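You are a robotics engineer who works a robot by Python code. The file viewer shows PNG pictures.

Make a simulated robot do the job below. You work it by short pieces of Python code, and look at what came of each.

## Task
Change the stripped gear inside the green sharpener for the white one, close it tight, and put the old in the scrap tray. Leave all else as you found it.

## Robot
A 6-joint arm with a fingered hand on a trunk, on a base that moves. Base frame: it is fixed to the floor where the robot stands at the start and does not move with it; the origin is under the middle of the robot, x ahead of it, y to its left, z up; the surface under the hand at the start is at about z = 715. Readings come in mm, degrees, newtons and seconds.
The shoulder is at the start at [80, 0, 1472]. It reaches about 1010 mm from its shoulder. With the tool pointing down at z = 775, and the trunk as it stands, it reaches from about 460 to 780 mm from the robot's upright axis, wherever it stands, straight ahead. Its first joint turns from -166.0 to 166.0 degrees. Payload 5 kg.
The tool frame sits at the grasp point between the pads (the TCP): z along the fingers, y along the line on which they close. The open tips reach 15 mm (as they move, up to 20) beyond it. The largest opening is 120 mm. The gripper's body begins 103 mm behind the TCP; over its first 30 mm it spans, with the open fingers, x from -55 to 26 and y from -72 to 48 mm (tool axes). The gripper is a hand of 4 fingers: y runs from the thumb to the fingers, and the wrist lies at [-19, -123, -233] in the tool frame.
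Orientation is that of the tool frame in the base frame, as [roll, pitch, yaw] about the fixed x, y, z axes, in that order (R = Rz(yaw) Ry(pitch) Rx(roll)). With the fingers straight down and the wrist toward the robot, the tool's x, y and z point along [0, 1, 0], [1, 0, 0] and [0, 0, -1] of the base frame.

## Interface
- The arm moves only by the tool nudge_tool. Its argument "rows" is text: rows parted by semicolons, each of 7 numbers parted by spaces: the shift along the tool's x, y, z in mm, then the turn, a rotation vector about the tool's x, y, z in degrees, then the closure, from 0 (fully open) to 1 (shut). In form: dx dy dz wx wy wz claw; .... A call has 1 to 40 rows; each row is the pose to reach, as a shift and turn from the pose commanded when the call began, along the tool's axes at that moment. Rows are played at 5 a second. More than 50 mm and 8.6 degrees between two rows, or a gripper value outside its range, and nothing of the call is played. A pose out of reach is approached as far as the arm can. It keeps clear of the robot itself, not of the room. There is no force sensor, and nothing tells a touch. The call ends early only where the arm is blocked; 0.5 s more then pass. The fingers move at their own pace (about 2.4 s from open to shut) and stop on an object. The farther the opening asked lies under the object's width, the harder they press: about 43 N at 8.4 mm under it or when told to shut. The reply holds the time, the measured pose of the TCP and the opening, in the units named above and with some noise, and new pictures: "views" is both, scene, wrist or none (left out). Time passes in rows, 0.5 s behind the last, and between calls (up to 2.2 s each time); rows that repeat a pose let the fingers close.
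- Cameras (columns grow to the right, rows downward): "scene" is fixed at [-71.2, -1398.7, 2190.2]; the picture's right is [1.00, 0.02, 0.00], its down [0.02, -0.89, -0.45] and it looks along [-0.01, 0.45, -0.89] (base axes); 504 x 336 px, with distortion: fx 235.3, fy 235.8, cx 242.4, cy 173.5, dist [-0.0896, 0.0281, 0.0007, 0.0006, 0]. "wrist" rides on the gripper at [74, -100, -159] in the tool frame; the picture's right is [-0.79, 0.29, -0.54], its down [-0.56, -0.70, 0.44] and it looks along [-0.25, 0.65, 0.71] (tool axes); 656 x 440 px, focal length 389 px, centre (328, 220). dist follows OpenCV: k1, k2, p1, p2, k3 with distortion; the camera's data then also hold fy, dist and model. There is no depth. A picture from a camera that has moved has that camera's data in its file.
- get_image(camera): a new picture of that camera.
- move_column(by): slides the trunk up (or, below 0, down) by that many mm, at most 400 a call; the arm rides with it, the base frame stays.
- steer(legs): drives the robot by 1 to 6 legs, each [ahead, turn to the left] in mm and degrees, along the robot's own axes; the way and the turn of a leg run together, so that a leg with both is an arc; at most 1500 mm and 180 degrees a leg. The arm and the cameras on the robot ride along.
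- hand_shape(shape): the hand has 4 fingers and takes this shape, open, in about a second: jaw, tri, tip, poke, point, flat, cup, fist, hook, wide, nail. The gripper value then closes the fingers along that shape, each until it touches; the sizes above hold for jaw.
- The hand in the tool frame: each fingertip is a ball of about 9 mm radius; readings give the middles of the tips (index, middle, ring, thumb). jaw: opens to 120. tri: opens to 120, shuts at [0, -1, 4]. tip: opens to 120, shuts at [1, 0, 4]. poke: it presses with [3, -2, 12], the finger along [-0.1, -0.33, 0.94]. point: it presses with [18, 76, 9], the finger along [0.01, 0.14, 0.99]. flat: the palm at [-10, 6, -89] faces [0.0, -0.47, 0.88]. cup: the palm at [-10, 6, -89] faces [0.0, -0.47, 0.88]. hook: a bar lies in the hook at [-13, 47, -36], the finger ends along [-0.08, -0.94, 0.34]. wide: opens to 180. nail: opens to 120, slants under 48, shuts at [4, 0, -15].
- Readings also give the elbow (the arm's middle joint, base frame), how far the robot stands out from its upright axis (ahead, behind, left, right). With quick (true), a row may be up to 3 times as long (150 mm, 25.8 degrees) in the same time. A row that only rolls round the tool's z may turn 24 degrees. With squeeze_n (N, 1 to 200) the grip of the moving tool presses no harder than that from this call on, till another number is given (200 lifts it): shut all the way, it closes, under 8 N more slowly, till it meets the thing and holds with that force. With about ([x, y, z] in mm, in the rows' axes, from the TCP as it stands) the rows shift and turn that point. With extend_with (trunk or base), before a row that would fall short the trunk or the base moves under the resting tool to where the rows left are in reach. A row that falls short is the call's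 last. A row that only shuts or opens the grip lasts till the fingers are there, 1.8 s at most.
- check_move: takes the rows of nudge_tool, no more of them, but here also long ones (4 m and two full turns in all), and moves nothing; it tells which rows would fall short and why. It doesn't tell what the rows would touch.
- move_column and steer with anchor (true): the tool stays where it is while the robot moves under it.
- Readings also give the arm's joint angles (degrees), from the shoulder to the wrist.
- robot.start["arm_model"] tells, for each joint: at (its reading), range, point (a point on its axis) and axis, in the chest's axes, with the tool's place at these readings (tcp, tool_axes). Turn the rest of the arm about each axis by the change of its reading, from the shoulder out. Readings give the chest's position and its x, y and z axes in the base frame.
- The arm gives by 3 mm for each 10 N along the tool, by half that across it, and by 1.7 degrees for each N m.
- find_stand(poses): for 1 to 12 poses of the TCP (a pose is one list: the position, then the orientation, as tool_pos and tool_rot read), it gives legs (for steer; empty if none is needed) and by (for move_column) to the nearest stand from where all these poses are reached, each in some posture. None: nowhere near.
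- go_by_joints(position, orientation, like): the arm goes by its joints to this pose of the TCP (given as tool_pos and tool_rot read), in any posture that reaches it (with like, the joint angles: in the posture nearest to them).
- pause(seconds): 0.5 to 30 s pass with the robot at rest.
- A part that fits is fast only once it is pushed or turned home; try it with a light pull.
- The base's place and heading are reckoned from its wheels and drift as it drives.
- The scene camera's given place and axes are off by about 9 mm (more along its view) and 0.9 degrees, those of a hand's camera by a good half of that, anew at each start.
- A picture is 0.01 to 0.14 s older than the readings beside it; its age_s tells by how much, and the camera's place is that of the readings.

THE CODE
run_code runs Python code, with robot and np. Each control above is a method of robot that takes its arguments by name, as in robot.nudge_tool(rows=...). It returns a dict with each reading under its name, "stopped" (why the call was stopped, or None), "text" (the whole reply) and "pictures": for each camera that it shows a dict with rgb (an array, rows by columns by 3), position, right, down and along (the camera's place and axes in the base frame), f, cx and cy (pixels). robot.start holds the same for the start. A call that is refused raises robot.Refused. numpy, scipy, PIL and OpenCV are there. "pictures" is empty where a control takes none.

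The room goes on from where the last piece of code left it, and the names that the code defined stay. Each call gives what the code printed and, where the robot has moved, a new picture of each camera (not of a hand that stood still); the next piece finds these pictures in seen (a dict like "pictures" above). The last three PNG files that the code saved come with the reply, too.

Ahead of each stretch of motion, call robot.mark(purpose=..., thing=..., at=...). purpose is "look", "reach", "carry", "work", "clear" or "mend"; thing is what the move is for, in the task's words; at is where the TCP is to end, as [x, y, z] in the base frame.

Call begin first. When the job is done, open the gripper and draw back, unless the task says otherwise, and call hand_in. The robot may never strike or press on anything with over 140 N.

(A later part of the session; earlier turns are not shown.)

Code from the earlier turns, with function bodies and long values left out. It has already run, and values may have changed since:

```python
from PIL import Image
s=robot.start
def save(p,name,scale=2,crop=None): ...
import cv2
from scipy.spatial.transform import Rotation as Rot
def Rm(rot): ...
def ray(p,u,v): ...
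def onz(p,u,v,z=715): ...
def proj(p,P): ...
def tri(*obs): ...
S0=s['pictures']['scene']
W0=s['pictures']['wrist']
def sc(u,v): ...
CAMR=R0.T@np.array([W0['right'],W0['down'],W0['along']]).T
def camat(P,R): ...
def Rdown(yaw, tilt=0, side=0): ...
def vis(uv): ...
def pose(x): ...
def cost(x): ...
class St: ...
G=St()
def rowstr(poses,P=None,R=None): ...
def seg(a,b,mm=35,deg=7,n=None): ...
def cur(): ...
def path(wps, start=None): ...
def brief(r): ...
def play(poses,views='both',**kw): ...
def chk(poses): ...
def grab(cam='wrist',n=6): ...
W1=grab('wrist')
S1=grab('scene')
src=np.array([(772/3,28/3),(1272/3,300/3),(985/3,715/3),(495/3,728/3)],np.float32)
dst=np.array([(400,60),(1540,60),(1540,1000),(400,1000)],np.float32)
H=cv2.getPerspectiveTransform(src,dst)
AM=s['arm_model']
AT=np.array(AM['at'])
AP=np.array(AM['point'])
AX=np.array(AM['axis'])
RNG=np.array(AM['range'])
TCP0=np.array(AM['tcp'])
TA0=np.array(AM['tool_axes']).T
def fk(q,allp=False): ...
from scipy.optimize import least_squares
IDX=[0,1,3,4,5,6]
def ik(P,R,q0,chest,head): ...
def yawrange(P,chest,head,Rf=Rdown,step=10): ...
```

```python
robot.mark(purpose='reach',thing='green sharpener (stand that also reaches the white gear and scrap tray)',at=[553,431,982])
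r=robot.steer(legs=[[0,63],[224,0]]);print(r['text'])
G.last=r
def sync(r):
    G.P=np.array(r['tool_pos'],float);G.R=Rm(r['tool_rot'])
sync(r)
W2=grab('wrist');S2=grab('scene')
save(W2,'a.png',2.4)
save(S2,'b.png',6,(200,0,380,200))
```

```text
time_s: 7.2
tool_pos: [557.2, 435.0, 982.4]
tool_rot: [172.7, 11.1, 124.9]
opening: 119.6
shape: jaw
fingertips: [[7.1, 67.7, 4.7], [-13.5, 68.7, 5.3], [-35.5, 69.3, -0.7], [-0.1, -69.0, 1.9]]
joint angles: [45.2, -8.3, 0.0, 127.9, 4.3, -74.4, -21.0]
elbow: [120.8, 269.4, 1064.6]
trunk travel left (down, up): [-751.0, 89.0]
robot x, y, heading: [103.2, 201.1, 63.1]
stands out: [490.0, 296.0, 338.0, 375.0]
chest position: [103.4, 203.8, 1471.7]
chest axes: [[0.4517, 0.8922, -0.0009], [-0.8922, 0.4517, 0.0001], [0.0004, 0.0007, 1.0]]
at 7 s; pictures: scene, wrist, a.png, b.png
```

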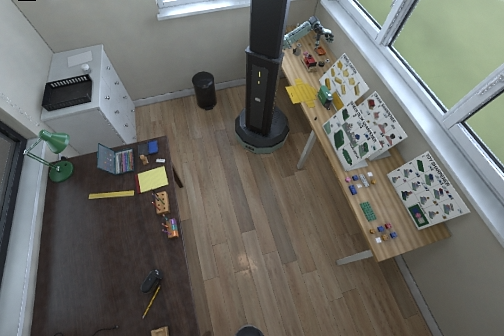

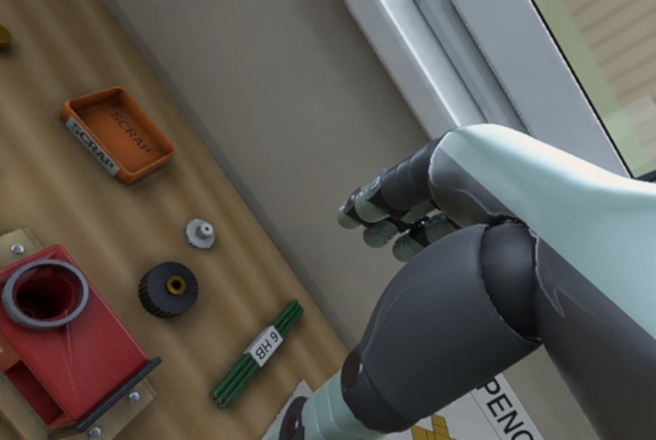

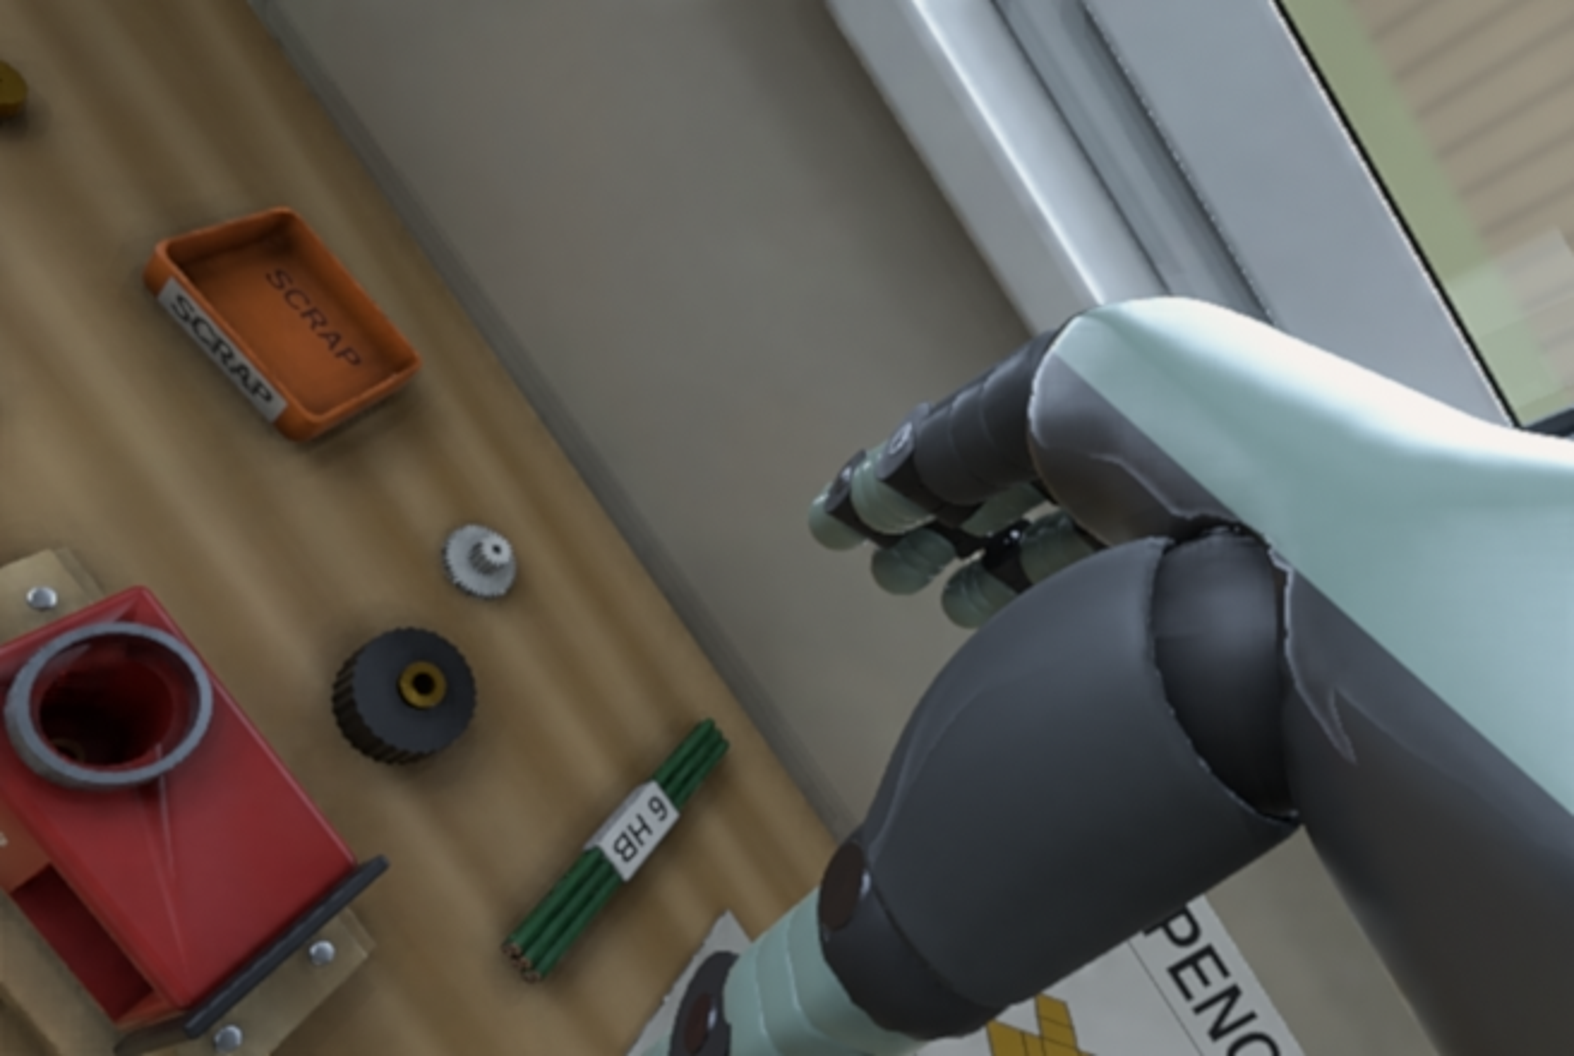

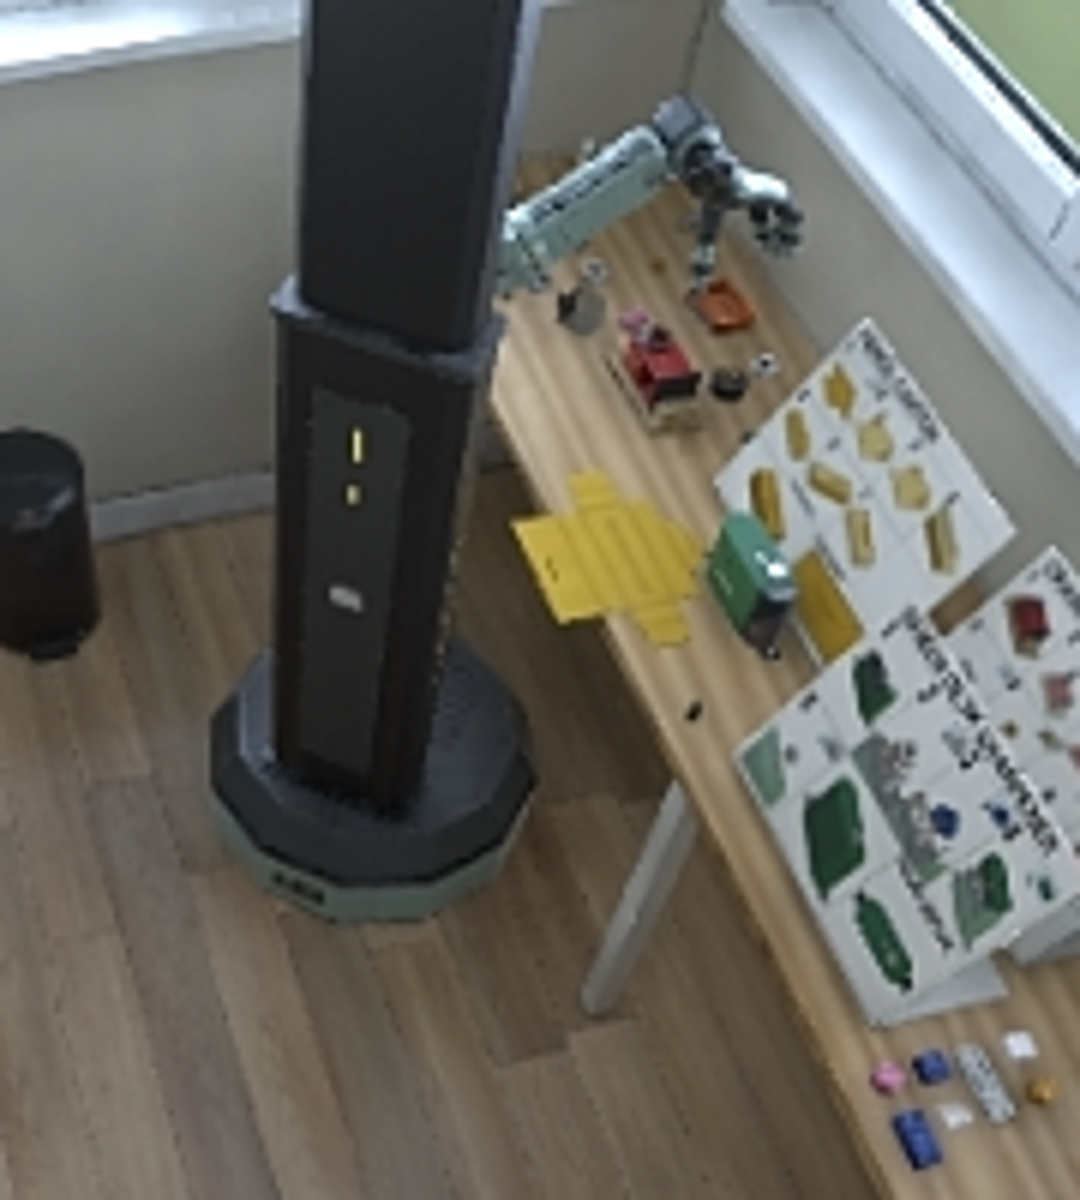

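```python
save(W2,'a.png',12,(160,195,240,275))
print('gear',onz(W2,480/2.4,562/2.4,720),'top',onz(W2,496/2.4,548/2.4,738))
print('tray rim',[onz(W2,u/2.4,v/2.4,735) for u,v in ((160,243),(290,208),(420,362),(310,425))])
print('table back',[onz(W2,u/2.4,v/2.4) for u,v in ((220,0),(520,430),(825,830))])
print('black',onz(W2,410/2.4,690/2.4,740),'red ring',onz(W2,108/2.4,703/2.4,820))
print('tri red ring',tri((W2,108/2.4,703/2.4),(S2,200+655/6,335/6)),'gear',tri((W2,480/2.4,562/2.4),(S2,200+765/6,365/6)))
print('sheet corner',onz(W2,727/2.4,912/2.4))
save(S2,'b.png',16,(290,70,350,125))
```

```text
gear [699.6 556.4 720. ] top [697.9 556.7 738. ]
tray rim [array([597.8, 724. , 735. ]), array([664.9, 752. , 735. ]), array([701.7, 664.4, 735. ]), array([631.4, 632.1, 735. ])]
table back [array([688.1, 903.2, 715. ]), array([764.8, 630.6, 715. ]), array([866.7, 338.2, 715. ])]
black [625.7 501.8 740. ] red ring [495.3 512.  820. ]
tri red ring (array([499.6, 514.3, 809.8]), [0.9, 0.9]) gear (array([697.3, 555.1, 730.4]), [4.5, 4.5])
sheet corner [764.  335.9 715. ]
at 7 s; pictures: a.png, b.png
```

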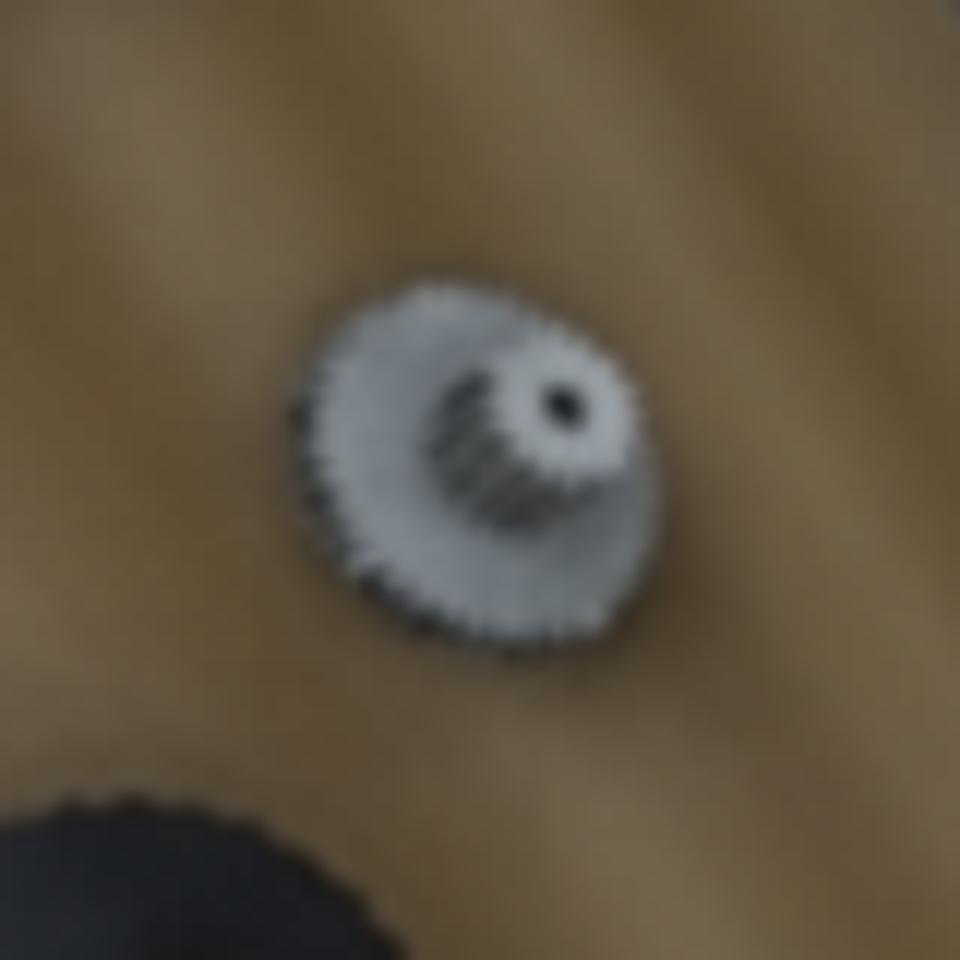

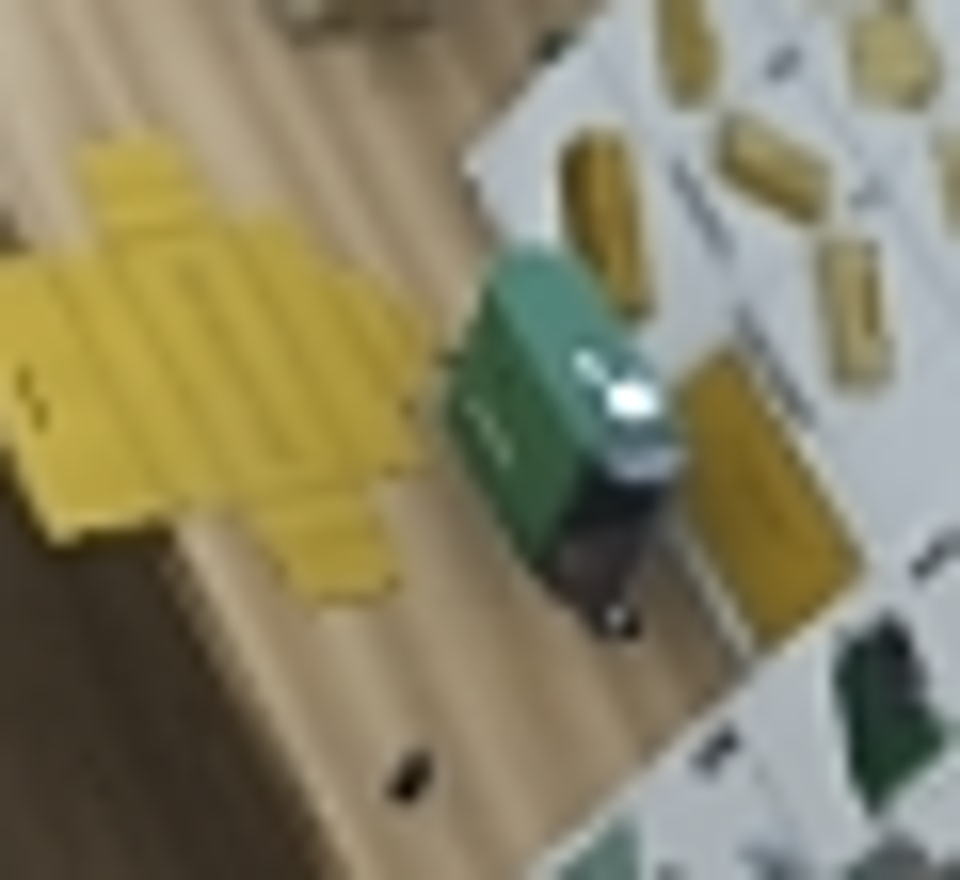

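```python
pts=dict(nut=(600,17,810),foot=(604,-48,715),left=(560,130,800),leftb=(535,140,715),park=(510,-70,715),black=(479,-165,715))
for Pq,yaw in [((560,100,930),0),((560,40,920),-10),((570,0,900),-30),((590,17,870),-50),((600,17,850),-70)]:
    c=camat(Pq,Rdown(yaw));print(Pq,yaw,{k:(proj(c,v).round().tolist(),round(vis(proj(c,v)))) for k,v in pts.items()})
print(yawrange(np.array([600,17,810.]),np.array([103,203,1402.]),63.1))
```

```text
(560, 100, 930) 0 {'nut': ([343.0, 349.0], -1), 'foot': ([341.0, 392.0], -28), 'left': ([200.0, 328.0], 112), 'leftb': ([143.0, 373.0], 67), 'park': ([332.0, 503.0], -93), 'black': ([403.0, 580.0], -197)}
(560, 40, 920) -10 {'nut': ([286.0, 302.0], 72), 'foot': ([298.0, 347.0], 34), 'left': ([113.0, 301.0], 113), 'leftb': ([67.0, 360.0], 67), 'park': ([299.0, 457.0], -37), 'black': ([378.0, 515.0], -135)}
(570, 0, 900) -30 {'nut': ([231.0, 292.0], 122), 'foot': ([260.0, 321.0], 80), 'left': ([8.0, 368.0], 8), 'leftb': ([-16.0, 436.0], -16), 'park': ([291.0, 428.0], -12), 'black': ([380.0, 448.0], -93)}
(590, 17, 870) -50 {'nut': ([271.0, 309.0], 80), 'foot': ([282.0, 311.0], 70), 'left': ([78.0, 491.0], -51), 'leftb': ([56.0, 541.0], -101), 'park': ([344.0, 401.0], -35), 'black': ([421.0, 386.0], -86)}
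(600, 17, 850) -70 {'nut': ([293.0, 316.0], 59), 'foot': ([283.0, 294.0], 78), 'left': ([174.0, 582.0], -142), 'leftb': ([147.0, 602.0], -162), 'park': ([364.0, 358.0], -23), 'black': ([424.0, 317.0], -59)}
([(-150, [81.0, 31.0, 0.0, 60.0, -29.0, -115.0, 125.0]), (140, [93.0, 49.0, 0.0, 27.0, 7.0, -112.0, -169.0])], array([ 95.,   4.,   0., 100.,   1., -67.,  -2.]))
at 7 s; pictures: none, as the robot has not moved
```

```python
robot.mark(purpose='reach',thing="green sharpener's nut",at=[600,17,815])
r=robot.hand_shape(shape='tri');brief(r)
r=play(path([((525,65,985),Rdown(0),0.45,40,7)]),views=None)
r=robot.move_column(by=-70);brief(r);print(r['chest position'])
G.P=G.P+np.array([0,0,-70.])
W3=grab('wrist')
save(W3,'a.png',2.4)
```

```text
{'time_s': 8.1, 'tool_pos': [555.5, 433.9, 981.9], 'tool_rot': [172.7, 11.1, 124.9], 'opening': 118.3, 'joint angles': [45.2, -8.3, 0.0, 127.9, 4.3, -74.4, -21.0], 'fingertips': [[10.8, 68.1, 4.4], [-11.7, 69.3, 5.3], [-32.7, -7.5, -63.0], [0.4, -70.6, 1.5]], 'stopped': None}
{'time_s': 10.8, 'tool_pos': [524.8, 63.1, 984.5], 'tool_rot': [179.9, 0.1, 90.0], 'opening': 60.5, 'joint angles': [104.6, 0.5, 0.0, 122.3, 23.5, -92.9, -34.0], 'fingertips': [[11.4, 39.8, 4.6], [-10.4, 38.8, 3.9], [-33.5, -8.3, -66.1], [0.6, -38.3, 2.8]], 'stopped': None}
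  err [-0.2 -1.9 -0.5] [-0.1 -0.1  0. ]
{'time_s': 12.1, 'tool_pos': [524.0, 61.8, 914.8], 'tool_rot': [179.9, 0.1, 90.1], 'opening': 64.9, 'joint angles': [104.5, 0.4, 0.0, 122.2, 23.4, -92.6, -34.1], 'fingertips': [[11.1, 42.2, 5.4], [-9.2, 42.2, 5.6], [-33.5, -8.3, -66.1], [0.1, -42.7, 3.4]], 'stopped': None}
[103.4, 202.4, 1404.1]
at 12 s; pictures: scene, wrist, a.png
```

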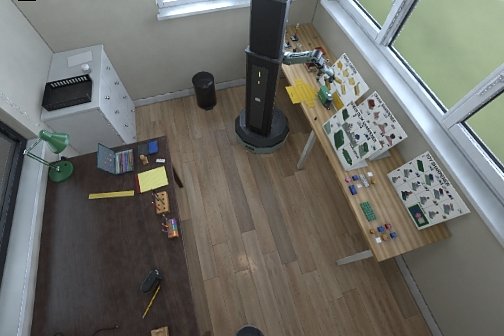

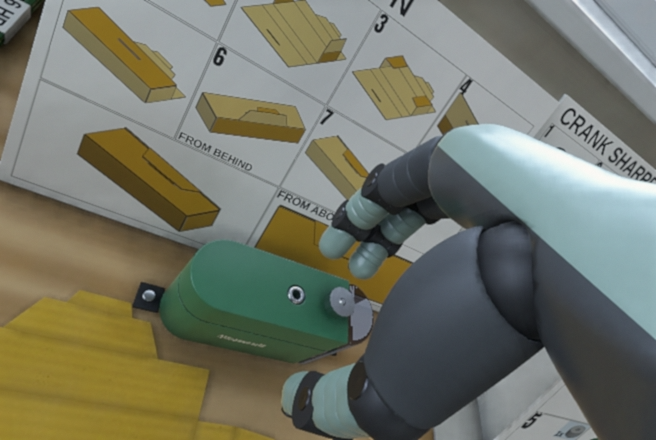

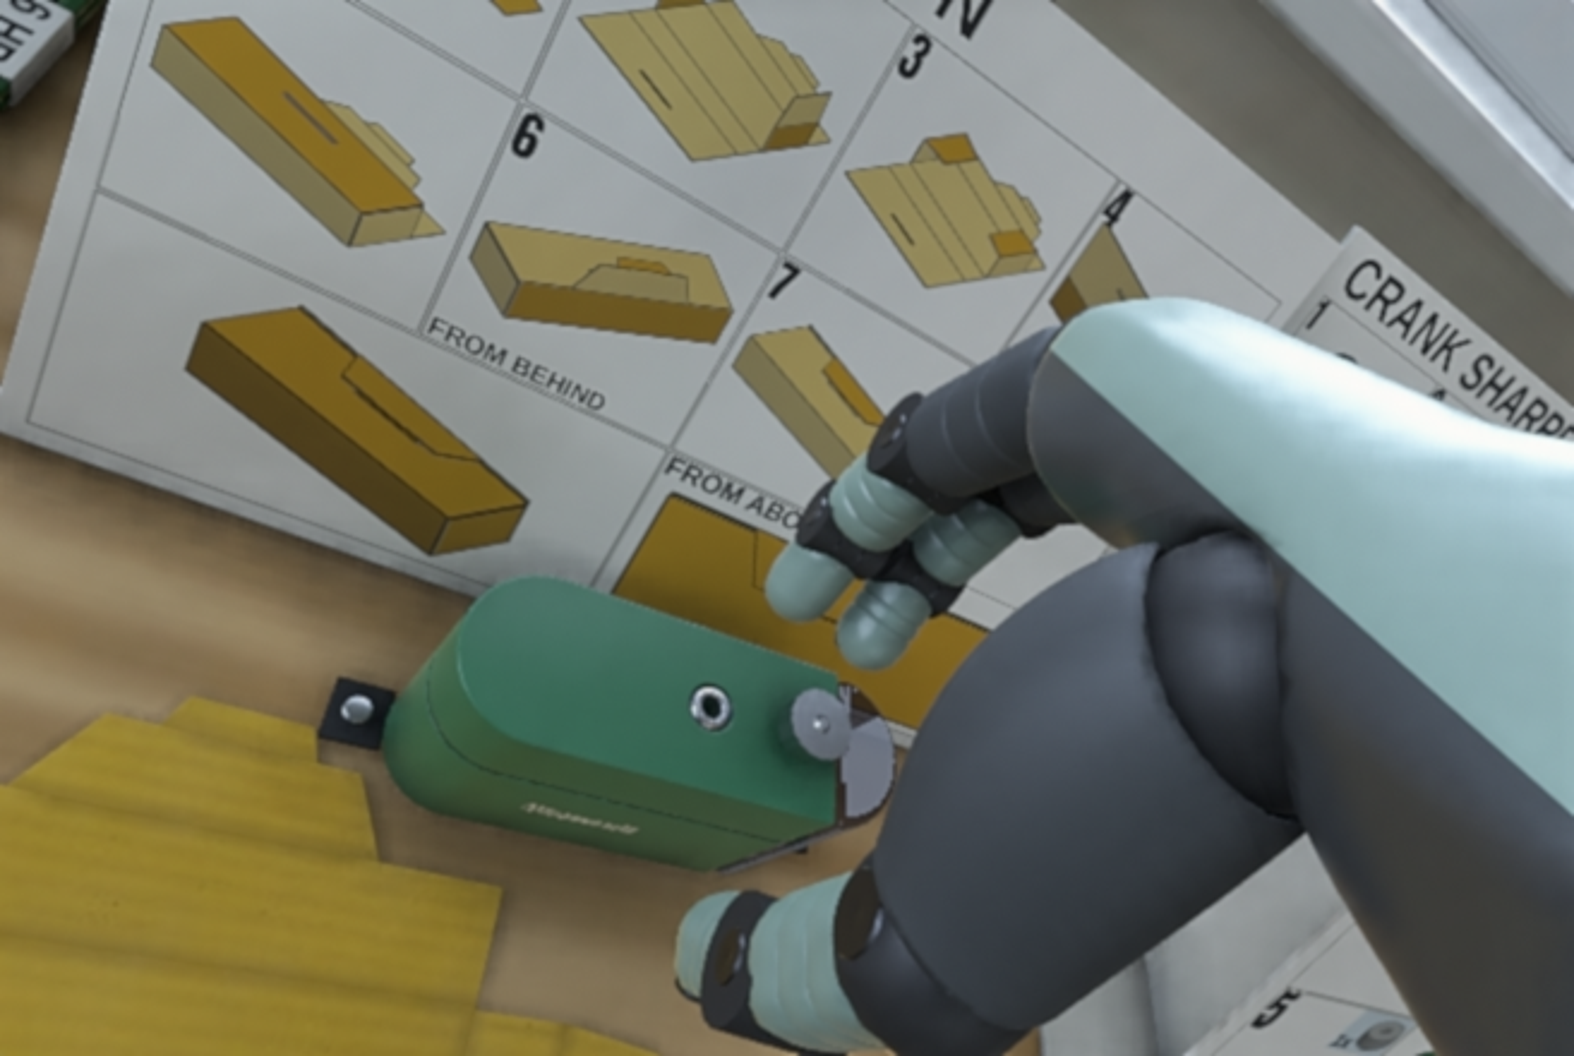

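```python
np.set_printoptions(precision=2,suppress=True)
for i in range(5):
    r=robot.get_image(camera='wrist');p=r['pictures']['wrist']
    print([k for k in r.keys()] if i==0 else '',p['position'],p['along'].round(4).tolist(),r.get('tool_pos'))
for r in G.log+[s]:
    if 'wrist' in r['pictures']:
        p=r['pictures']['wrist'];R_=Rm(r['tool_rot']);print(R_.T@(p['position']-r['tool_pos']),(R_.T@p['along']).round(4).tolist())
print(W3['position'],W3['along'])
print('nut',tri((W0,120/4,98/4),(W3,821/2.4,724/2.4)))
print(onz(W3,357/2.4,709/2.4,719))
save(W3,'a.png',6,(120,220,390,380))
```

```text
['stopped', 'text', 'taken', 'pictures'] [ 423.2  136.9 1072.8] [0.6561, -0.2551, -0.7102] None
 [ 423.2  136.9 1072.8] [0.6561, -0.2551, -0.7102] None
 [ 423.2  136.9 1072.8] [0.6561, -0.2551, -0.7102] None
 [ 423.2  136.9 1072.8] [0.6561, -0.2551, -0.7102] None
 [ 423.2  136.9 1072.8] [0.6561, -0.2551, -0.7102] None
[  72.96 -101.46 -159.59] [-0.2528, 0.652, 0.7148]
[  72.35 -102.17 -156.87] [-0.2539, 0.6518, 0.7147]
[ 423.2  136.9 1072.8] [ 0.66 -0.26 -0.71]
nut (array([590.51,   6.95, 818.06]), [1.5, 1.5])
[554.46 136.25 719.  ]
at 12 s; pictures: a.png
```

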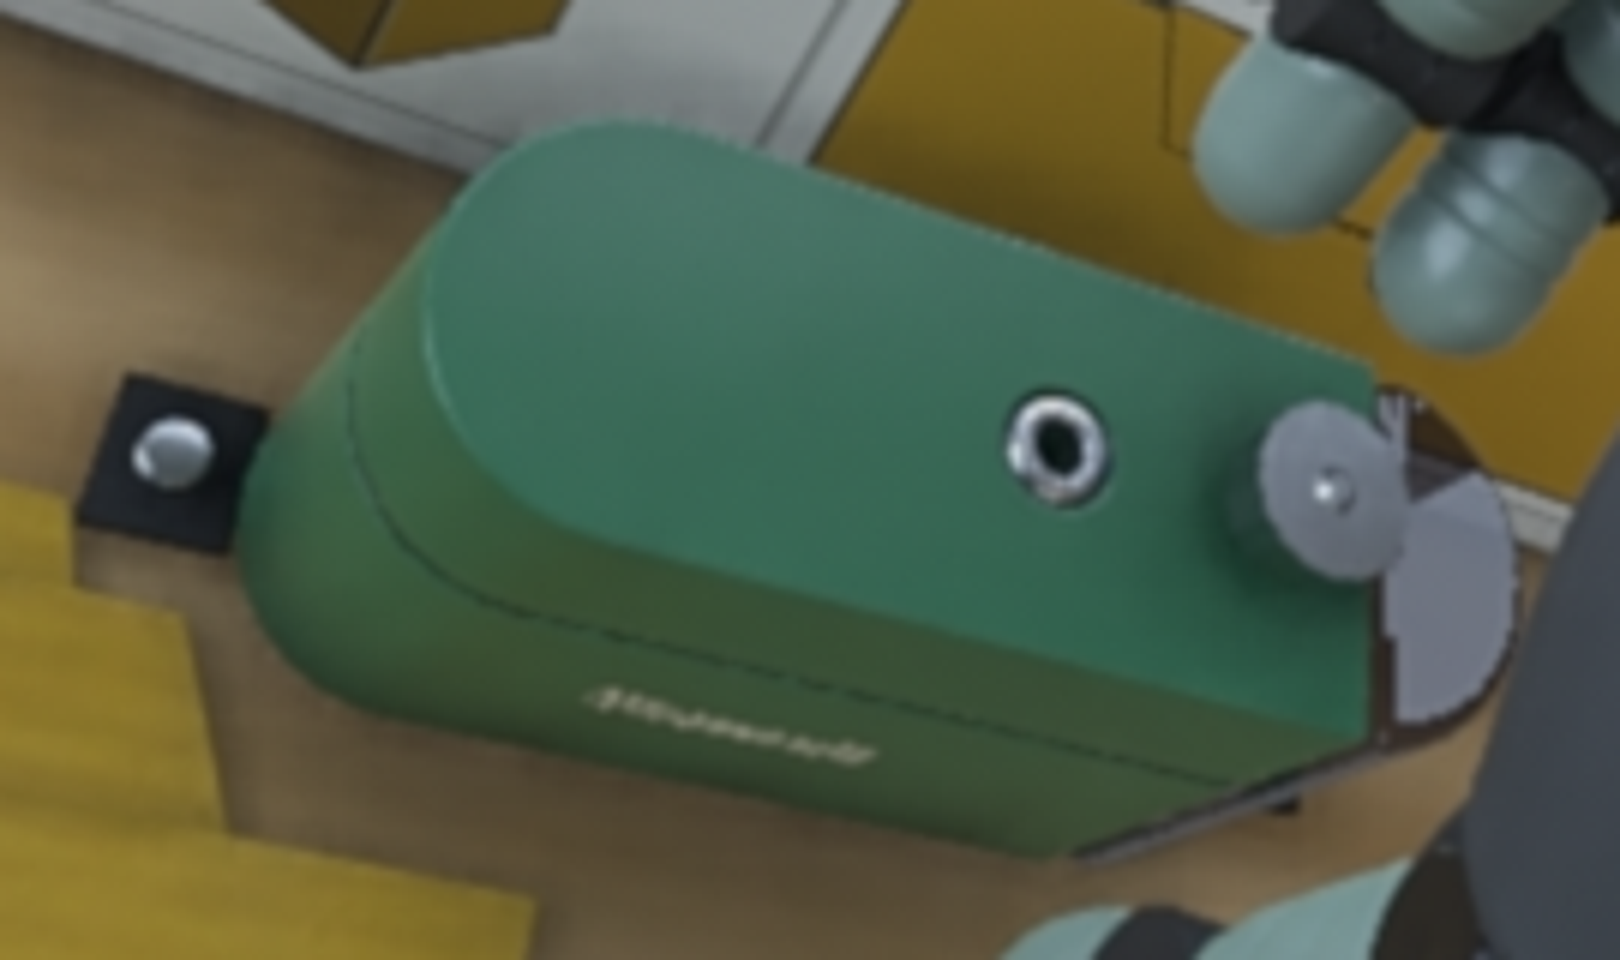

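```python
CAMP=np.array([74,-100,-159.])
def tcp_of(p):
    A=np.array([p['right'],p['down'],p['along']]).T
    R=Rot.from_matrix(A@CAMR.T).as_matrix()
    return p['position']-R@CAMP,R
print(tcp_of(W3)[0],Rot.from_matrix(tcp_of(W3)[1]@G.R.T).as_rotvec(degrees=True))
r=play(path([((560,15,885),Rdown(-35),0.5,30,7)]),views=None)
W4=grab('wrist');print(tcp_of(W4)[0]-G.P,Rot.from_matrix(tcp_of(W4)[1]@G.R.T).as_rotvec(degrees=True))
save(W4,'a.png',2.4)
```

```text
[524.2   62.56 914.59] [-0.18 -0.32  0.09]
{'time_s': 13.7, 'tool_pos': [559.0, 14.2, 885.3], 'tool_rot': [179.9, 0.1, 55.0], 'opening': 60.2, 'joint angles': [96.9, 1.6, 0.0, 115.3, -0.9, -79.8, 0.9], 'fingertips': [[11.5, 38.8, 4.9], [-10.2, 39.5, 4.8], [-33.5, -8.3, -66.1], [-0.3, -40.8, 2.9]], 'stopped': None}
  err [-1.  -0.8  0.3] [-0.14 -0.02  0.  ]
[-1.65 -2.07 -1.06] [-0.14 -0.21  0.14]
at 14 s; pictures: scene, wrist, a.png
```

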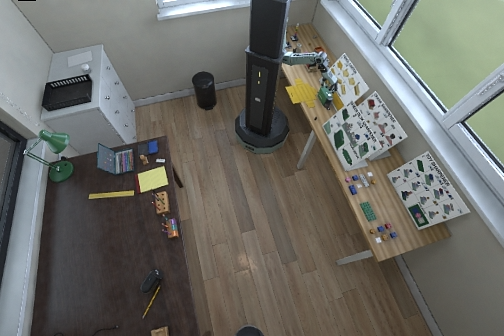

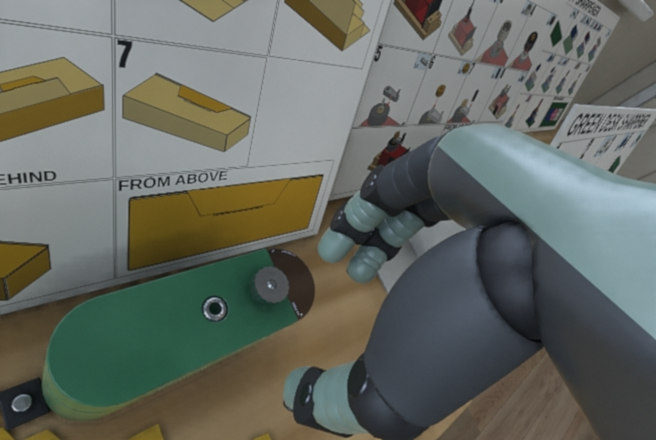

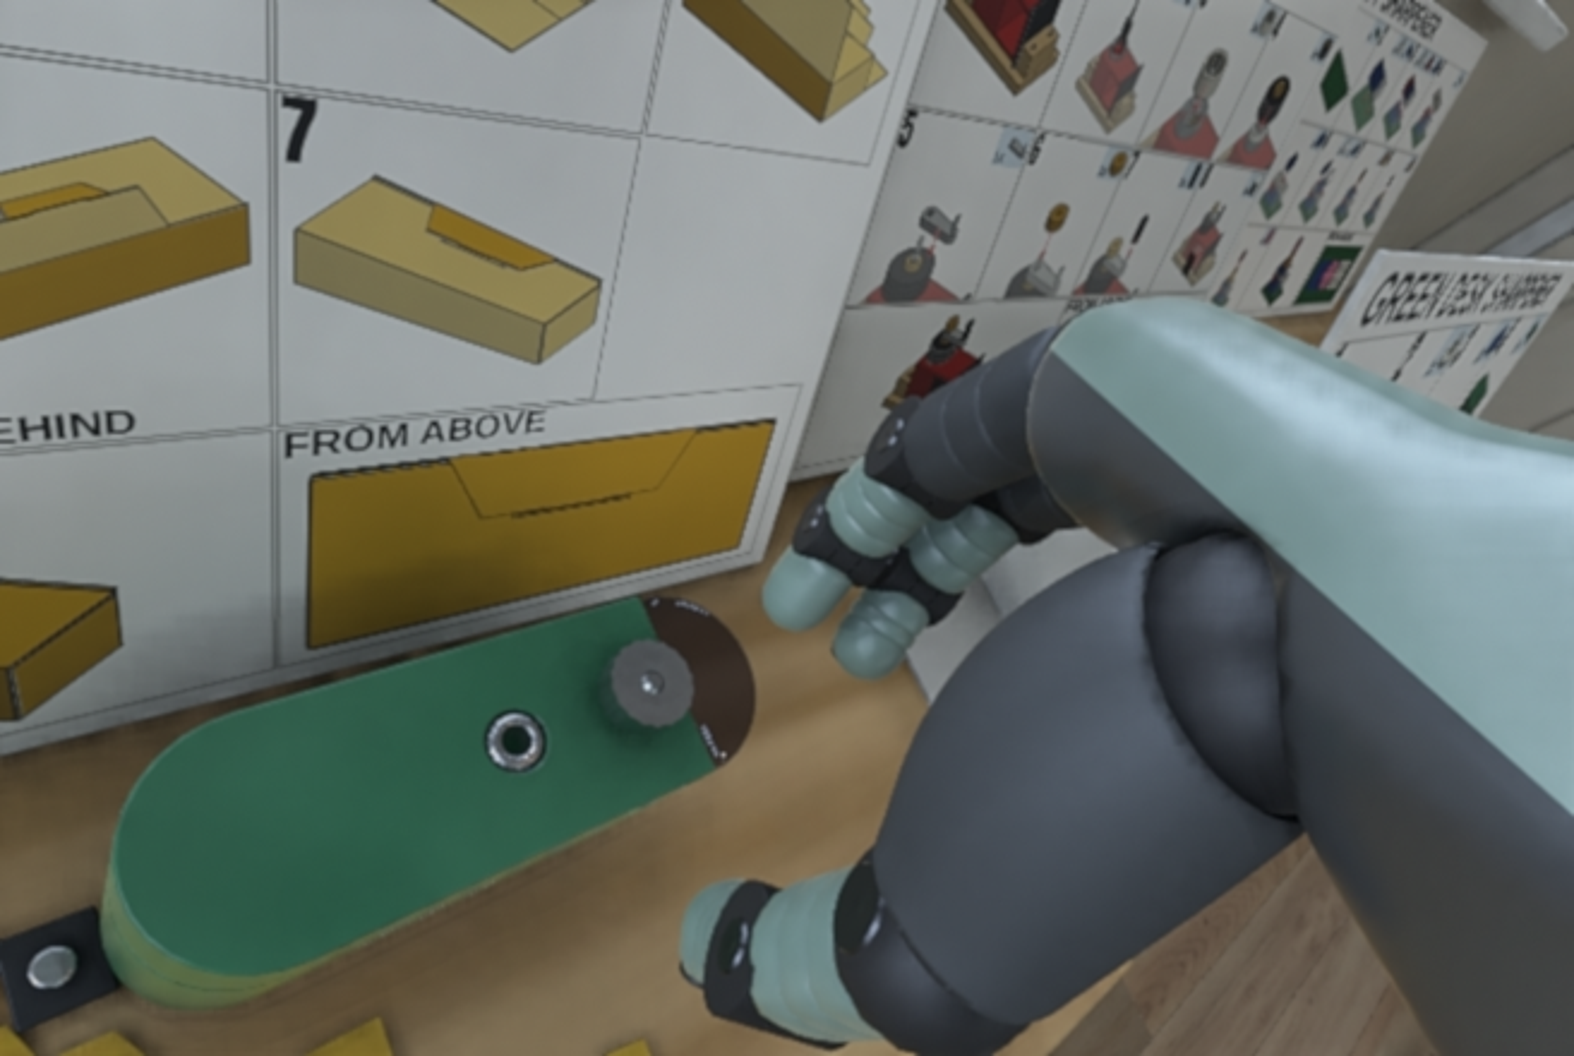

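```python
k=2.4
for n,a,b in [('nut',(821,724),(652,684)),('hole',(711,707),(515,741)),('screw',(357,709),(52,967)),('c1',(836,676),(640,596)),('c2',(836,823),(716,764)),('x7',(784,255),(274,87)),('xfa',(668,449),(274,428))]:
    print(n,tri((W3,a[0]/k,a[1]/k),(W4,b[0]/k,b[1]/k)))
print(tri((W0,120/4,98/4),(W3,821/2.4,724/2.4),(W4,652/k,684/k)))
save(W4,'a.png',10,(190,235,325,345))
```

```text
nut (array([587.02,  11.01, 825.5 ]), [0.8, 0.8])
hole (array([577.56,  45.2 , 812.69]), [0.8, 0.8])
screw (array([551.03, 136.9 , 728.41]), [0.6, 0.6])
c1 (array([619.53,   2.03, 809.35]), [0.1, 0.1])
c2 (array([567.48, -14.24, 809.18]), [0.8, 0.8])
x7 (array([706.52, 108.53, 880.63]), [0.6, 0.6])
xfa (array([666.9 ,  98.74, 806.09]), [0.3, 0.3])
(array([590.07,   7.16, 817.96]), [1.1, 2.0, 0.9])
at 14 s; pictures: a.png
```

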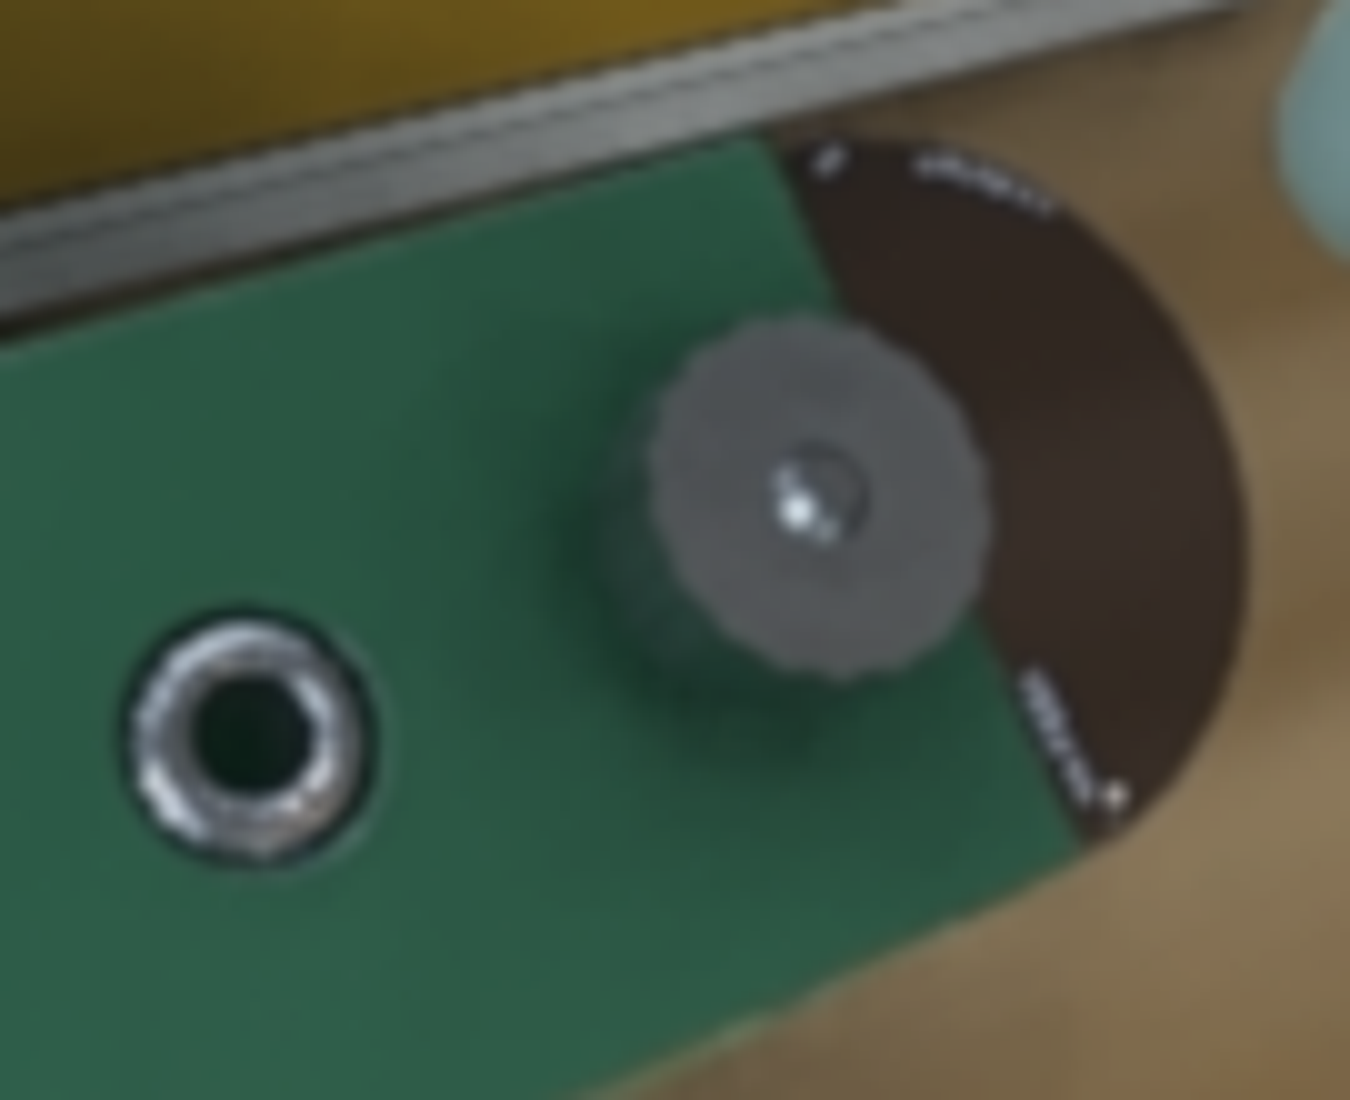

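```python
r=play(path([((588,10,855),Rdown(-90),0.6,30,8)]),views=None)
W5=grab('wrist');print(tcp_of(W5)[0]-G.P,Rot.from_matrix(tcp_of(W5)[1]@G.R.T).as_rotvec(degrees=True))
save(W5,'a.png',2.4)
```

```text
{'time_s': 15.4, 'tool_pos': [587.6, 8.0, 854.4], 'tool_rot': [179.5, -0.3, 0.1], 'opening': 48.0, 'joint angles': [81.5, 11.2, 0.0, 97.9, -35.2, -94.4, 64.3], 'fingertips': [[10.1, 33.4, 4.8], [-11.1, 33.1, 5.5], [-33.5, -8.3, -66.1], [0.5, -33.6, 3.9]], 'stopped': None}
  err [-0.4 -2.  -0.6] [-0.5 -0.3  0.1]
[-0.62 -1.8  -1.21] [-0.45 -0.31  0.13]
at 15 s; pictures: scene, wrist, a.png
```

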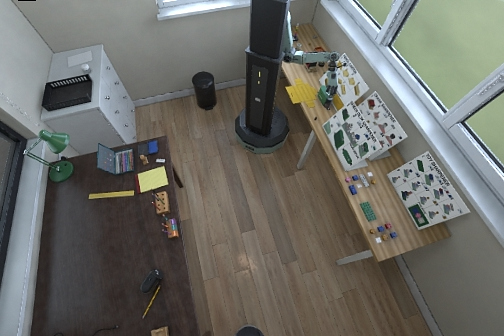

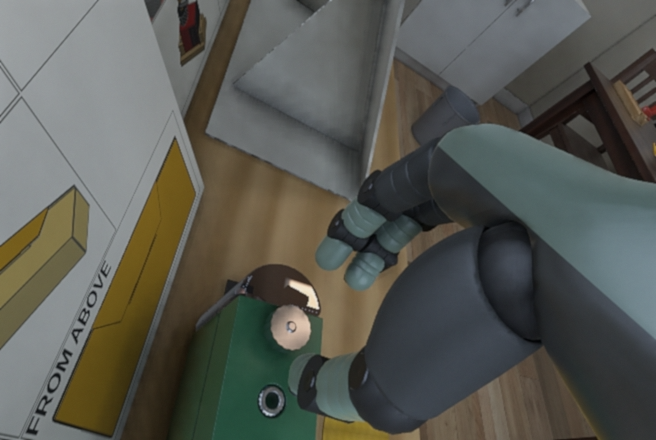

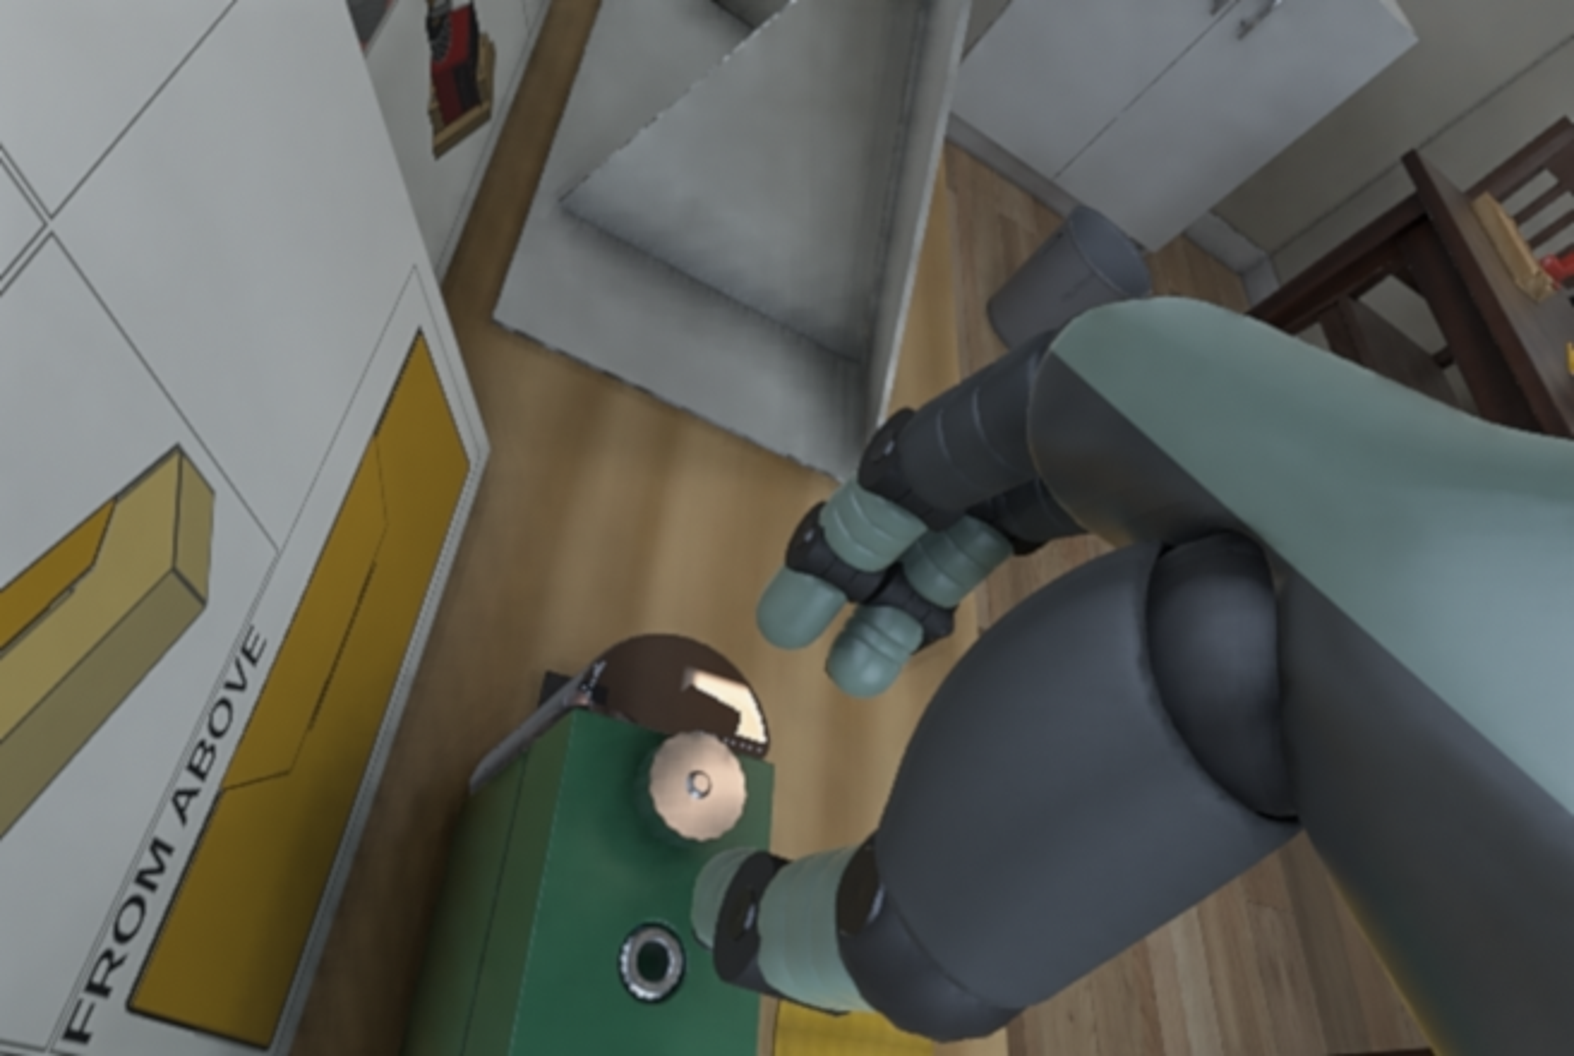

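```python
from PIL import ImageDraw
def zoom(p,cx,cy,h=20,sc=10,marks=(),gain=1.0,wid=None):
    rgb=p.get('rgbf',p['rgb']).astype(np.float32); wid=wid or h
    x0,y0=cx-wid,cy-h
    M=np.array([[1/sc,0,x0+0.5/sc-0.5],[0,1/sc,y0+0.5/sc-0.5]])
    im=cv2.warpAffine(rgb,M,(int(2*wid*sc),int(2*h*sc)),flags=cv2.INTER_CUBIC|cv2.WARP_INVERSE_MAP)
    im=Image.fromarray(np.clip(im*gain,0,255).astype(np.uint8));d=ImageDraw.Draw(im)
    for m in marks:
        m=np.array(m,float)
        if m.ndim==1:
            x,y=(m[0]-x0)*sc,(m[1]-y0)*sc;d.line([x-6,y,x+6,y],fill='red');d.line([x,y-6,x,y+6],fill='red')
        else: d.line([((a-x0)*sc,(b-y0)*sc) for a,b in m],fill='red')
    return im
def sheet(ims,name,cols=4):
    w=max(i.width for i in ims);h=max(i.height for i in ims);rows=(len(ims)+cols-1)//cols
    o=Image.new('RGB',(w*min(cols,len(ims)),h*rows))
    for i,im in enumerate(ims): o.paste(im,((i%cols)*w,(i//cols)*h))
    o.save(name)
# observations in continuous pixel coords (pixel centre = +0.5)
V=dict(W3=W3,W4=W4,W5=W5)
O=dict(nut=dict(W3=(821,724),W4=(652,684),W5=(698,786)),hole=dict(W3=(711,707),W4=(515,741),W5=(651,962)),
 screw=dict(W3=(357,709),W4=(52,967)),c1=dict(W3=(836,676),W4=(640,596),W5=(574,709)),c2=dict(W3=(836,823),W4=(716,764),W5=(773,764)),
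 x7=dict(W3=(784,255),W4=(274,87)),xfa=dict(W3=(668,449),W4=(274,428)),fa1=dict(W3=(673,493),W4=(310,477),W5=(128,1008)),
 fa2=dict(W4=(775,421),W5=(420,327)),fa3=dict(W4=(739,547),W5=(470,467)),fa4=dict(W4=(307,650),W5=(269,1048)),x8=dict(W4=(643,134),W5=(49,222)),
 b7=dict(W4=(539,364),W5=(206,605)),b7b=dict(W4=(544,323),W5=(175,571)),b6=dict(W3=(733,307),W4=(247,204)))
O={n:{v:np.array(uv)/2.4 for v,uv in o.items()} for n,o in O.items()}
sheet([zoom(V[v],*uv,h=10,sc=10,marks=[uv],gain=1.3) for n,o in O.items() for v,uv in o.items()],'a.png',8)
```

```text
at 15 s; pictures: a.png
```

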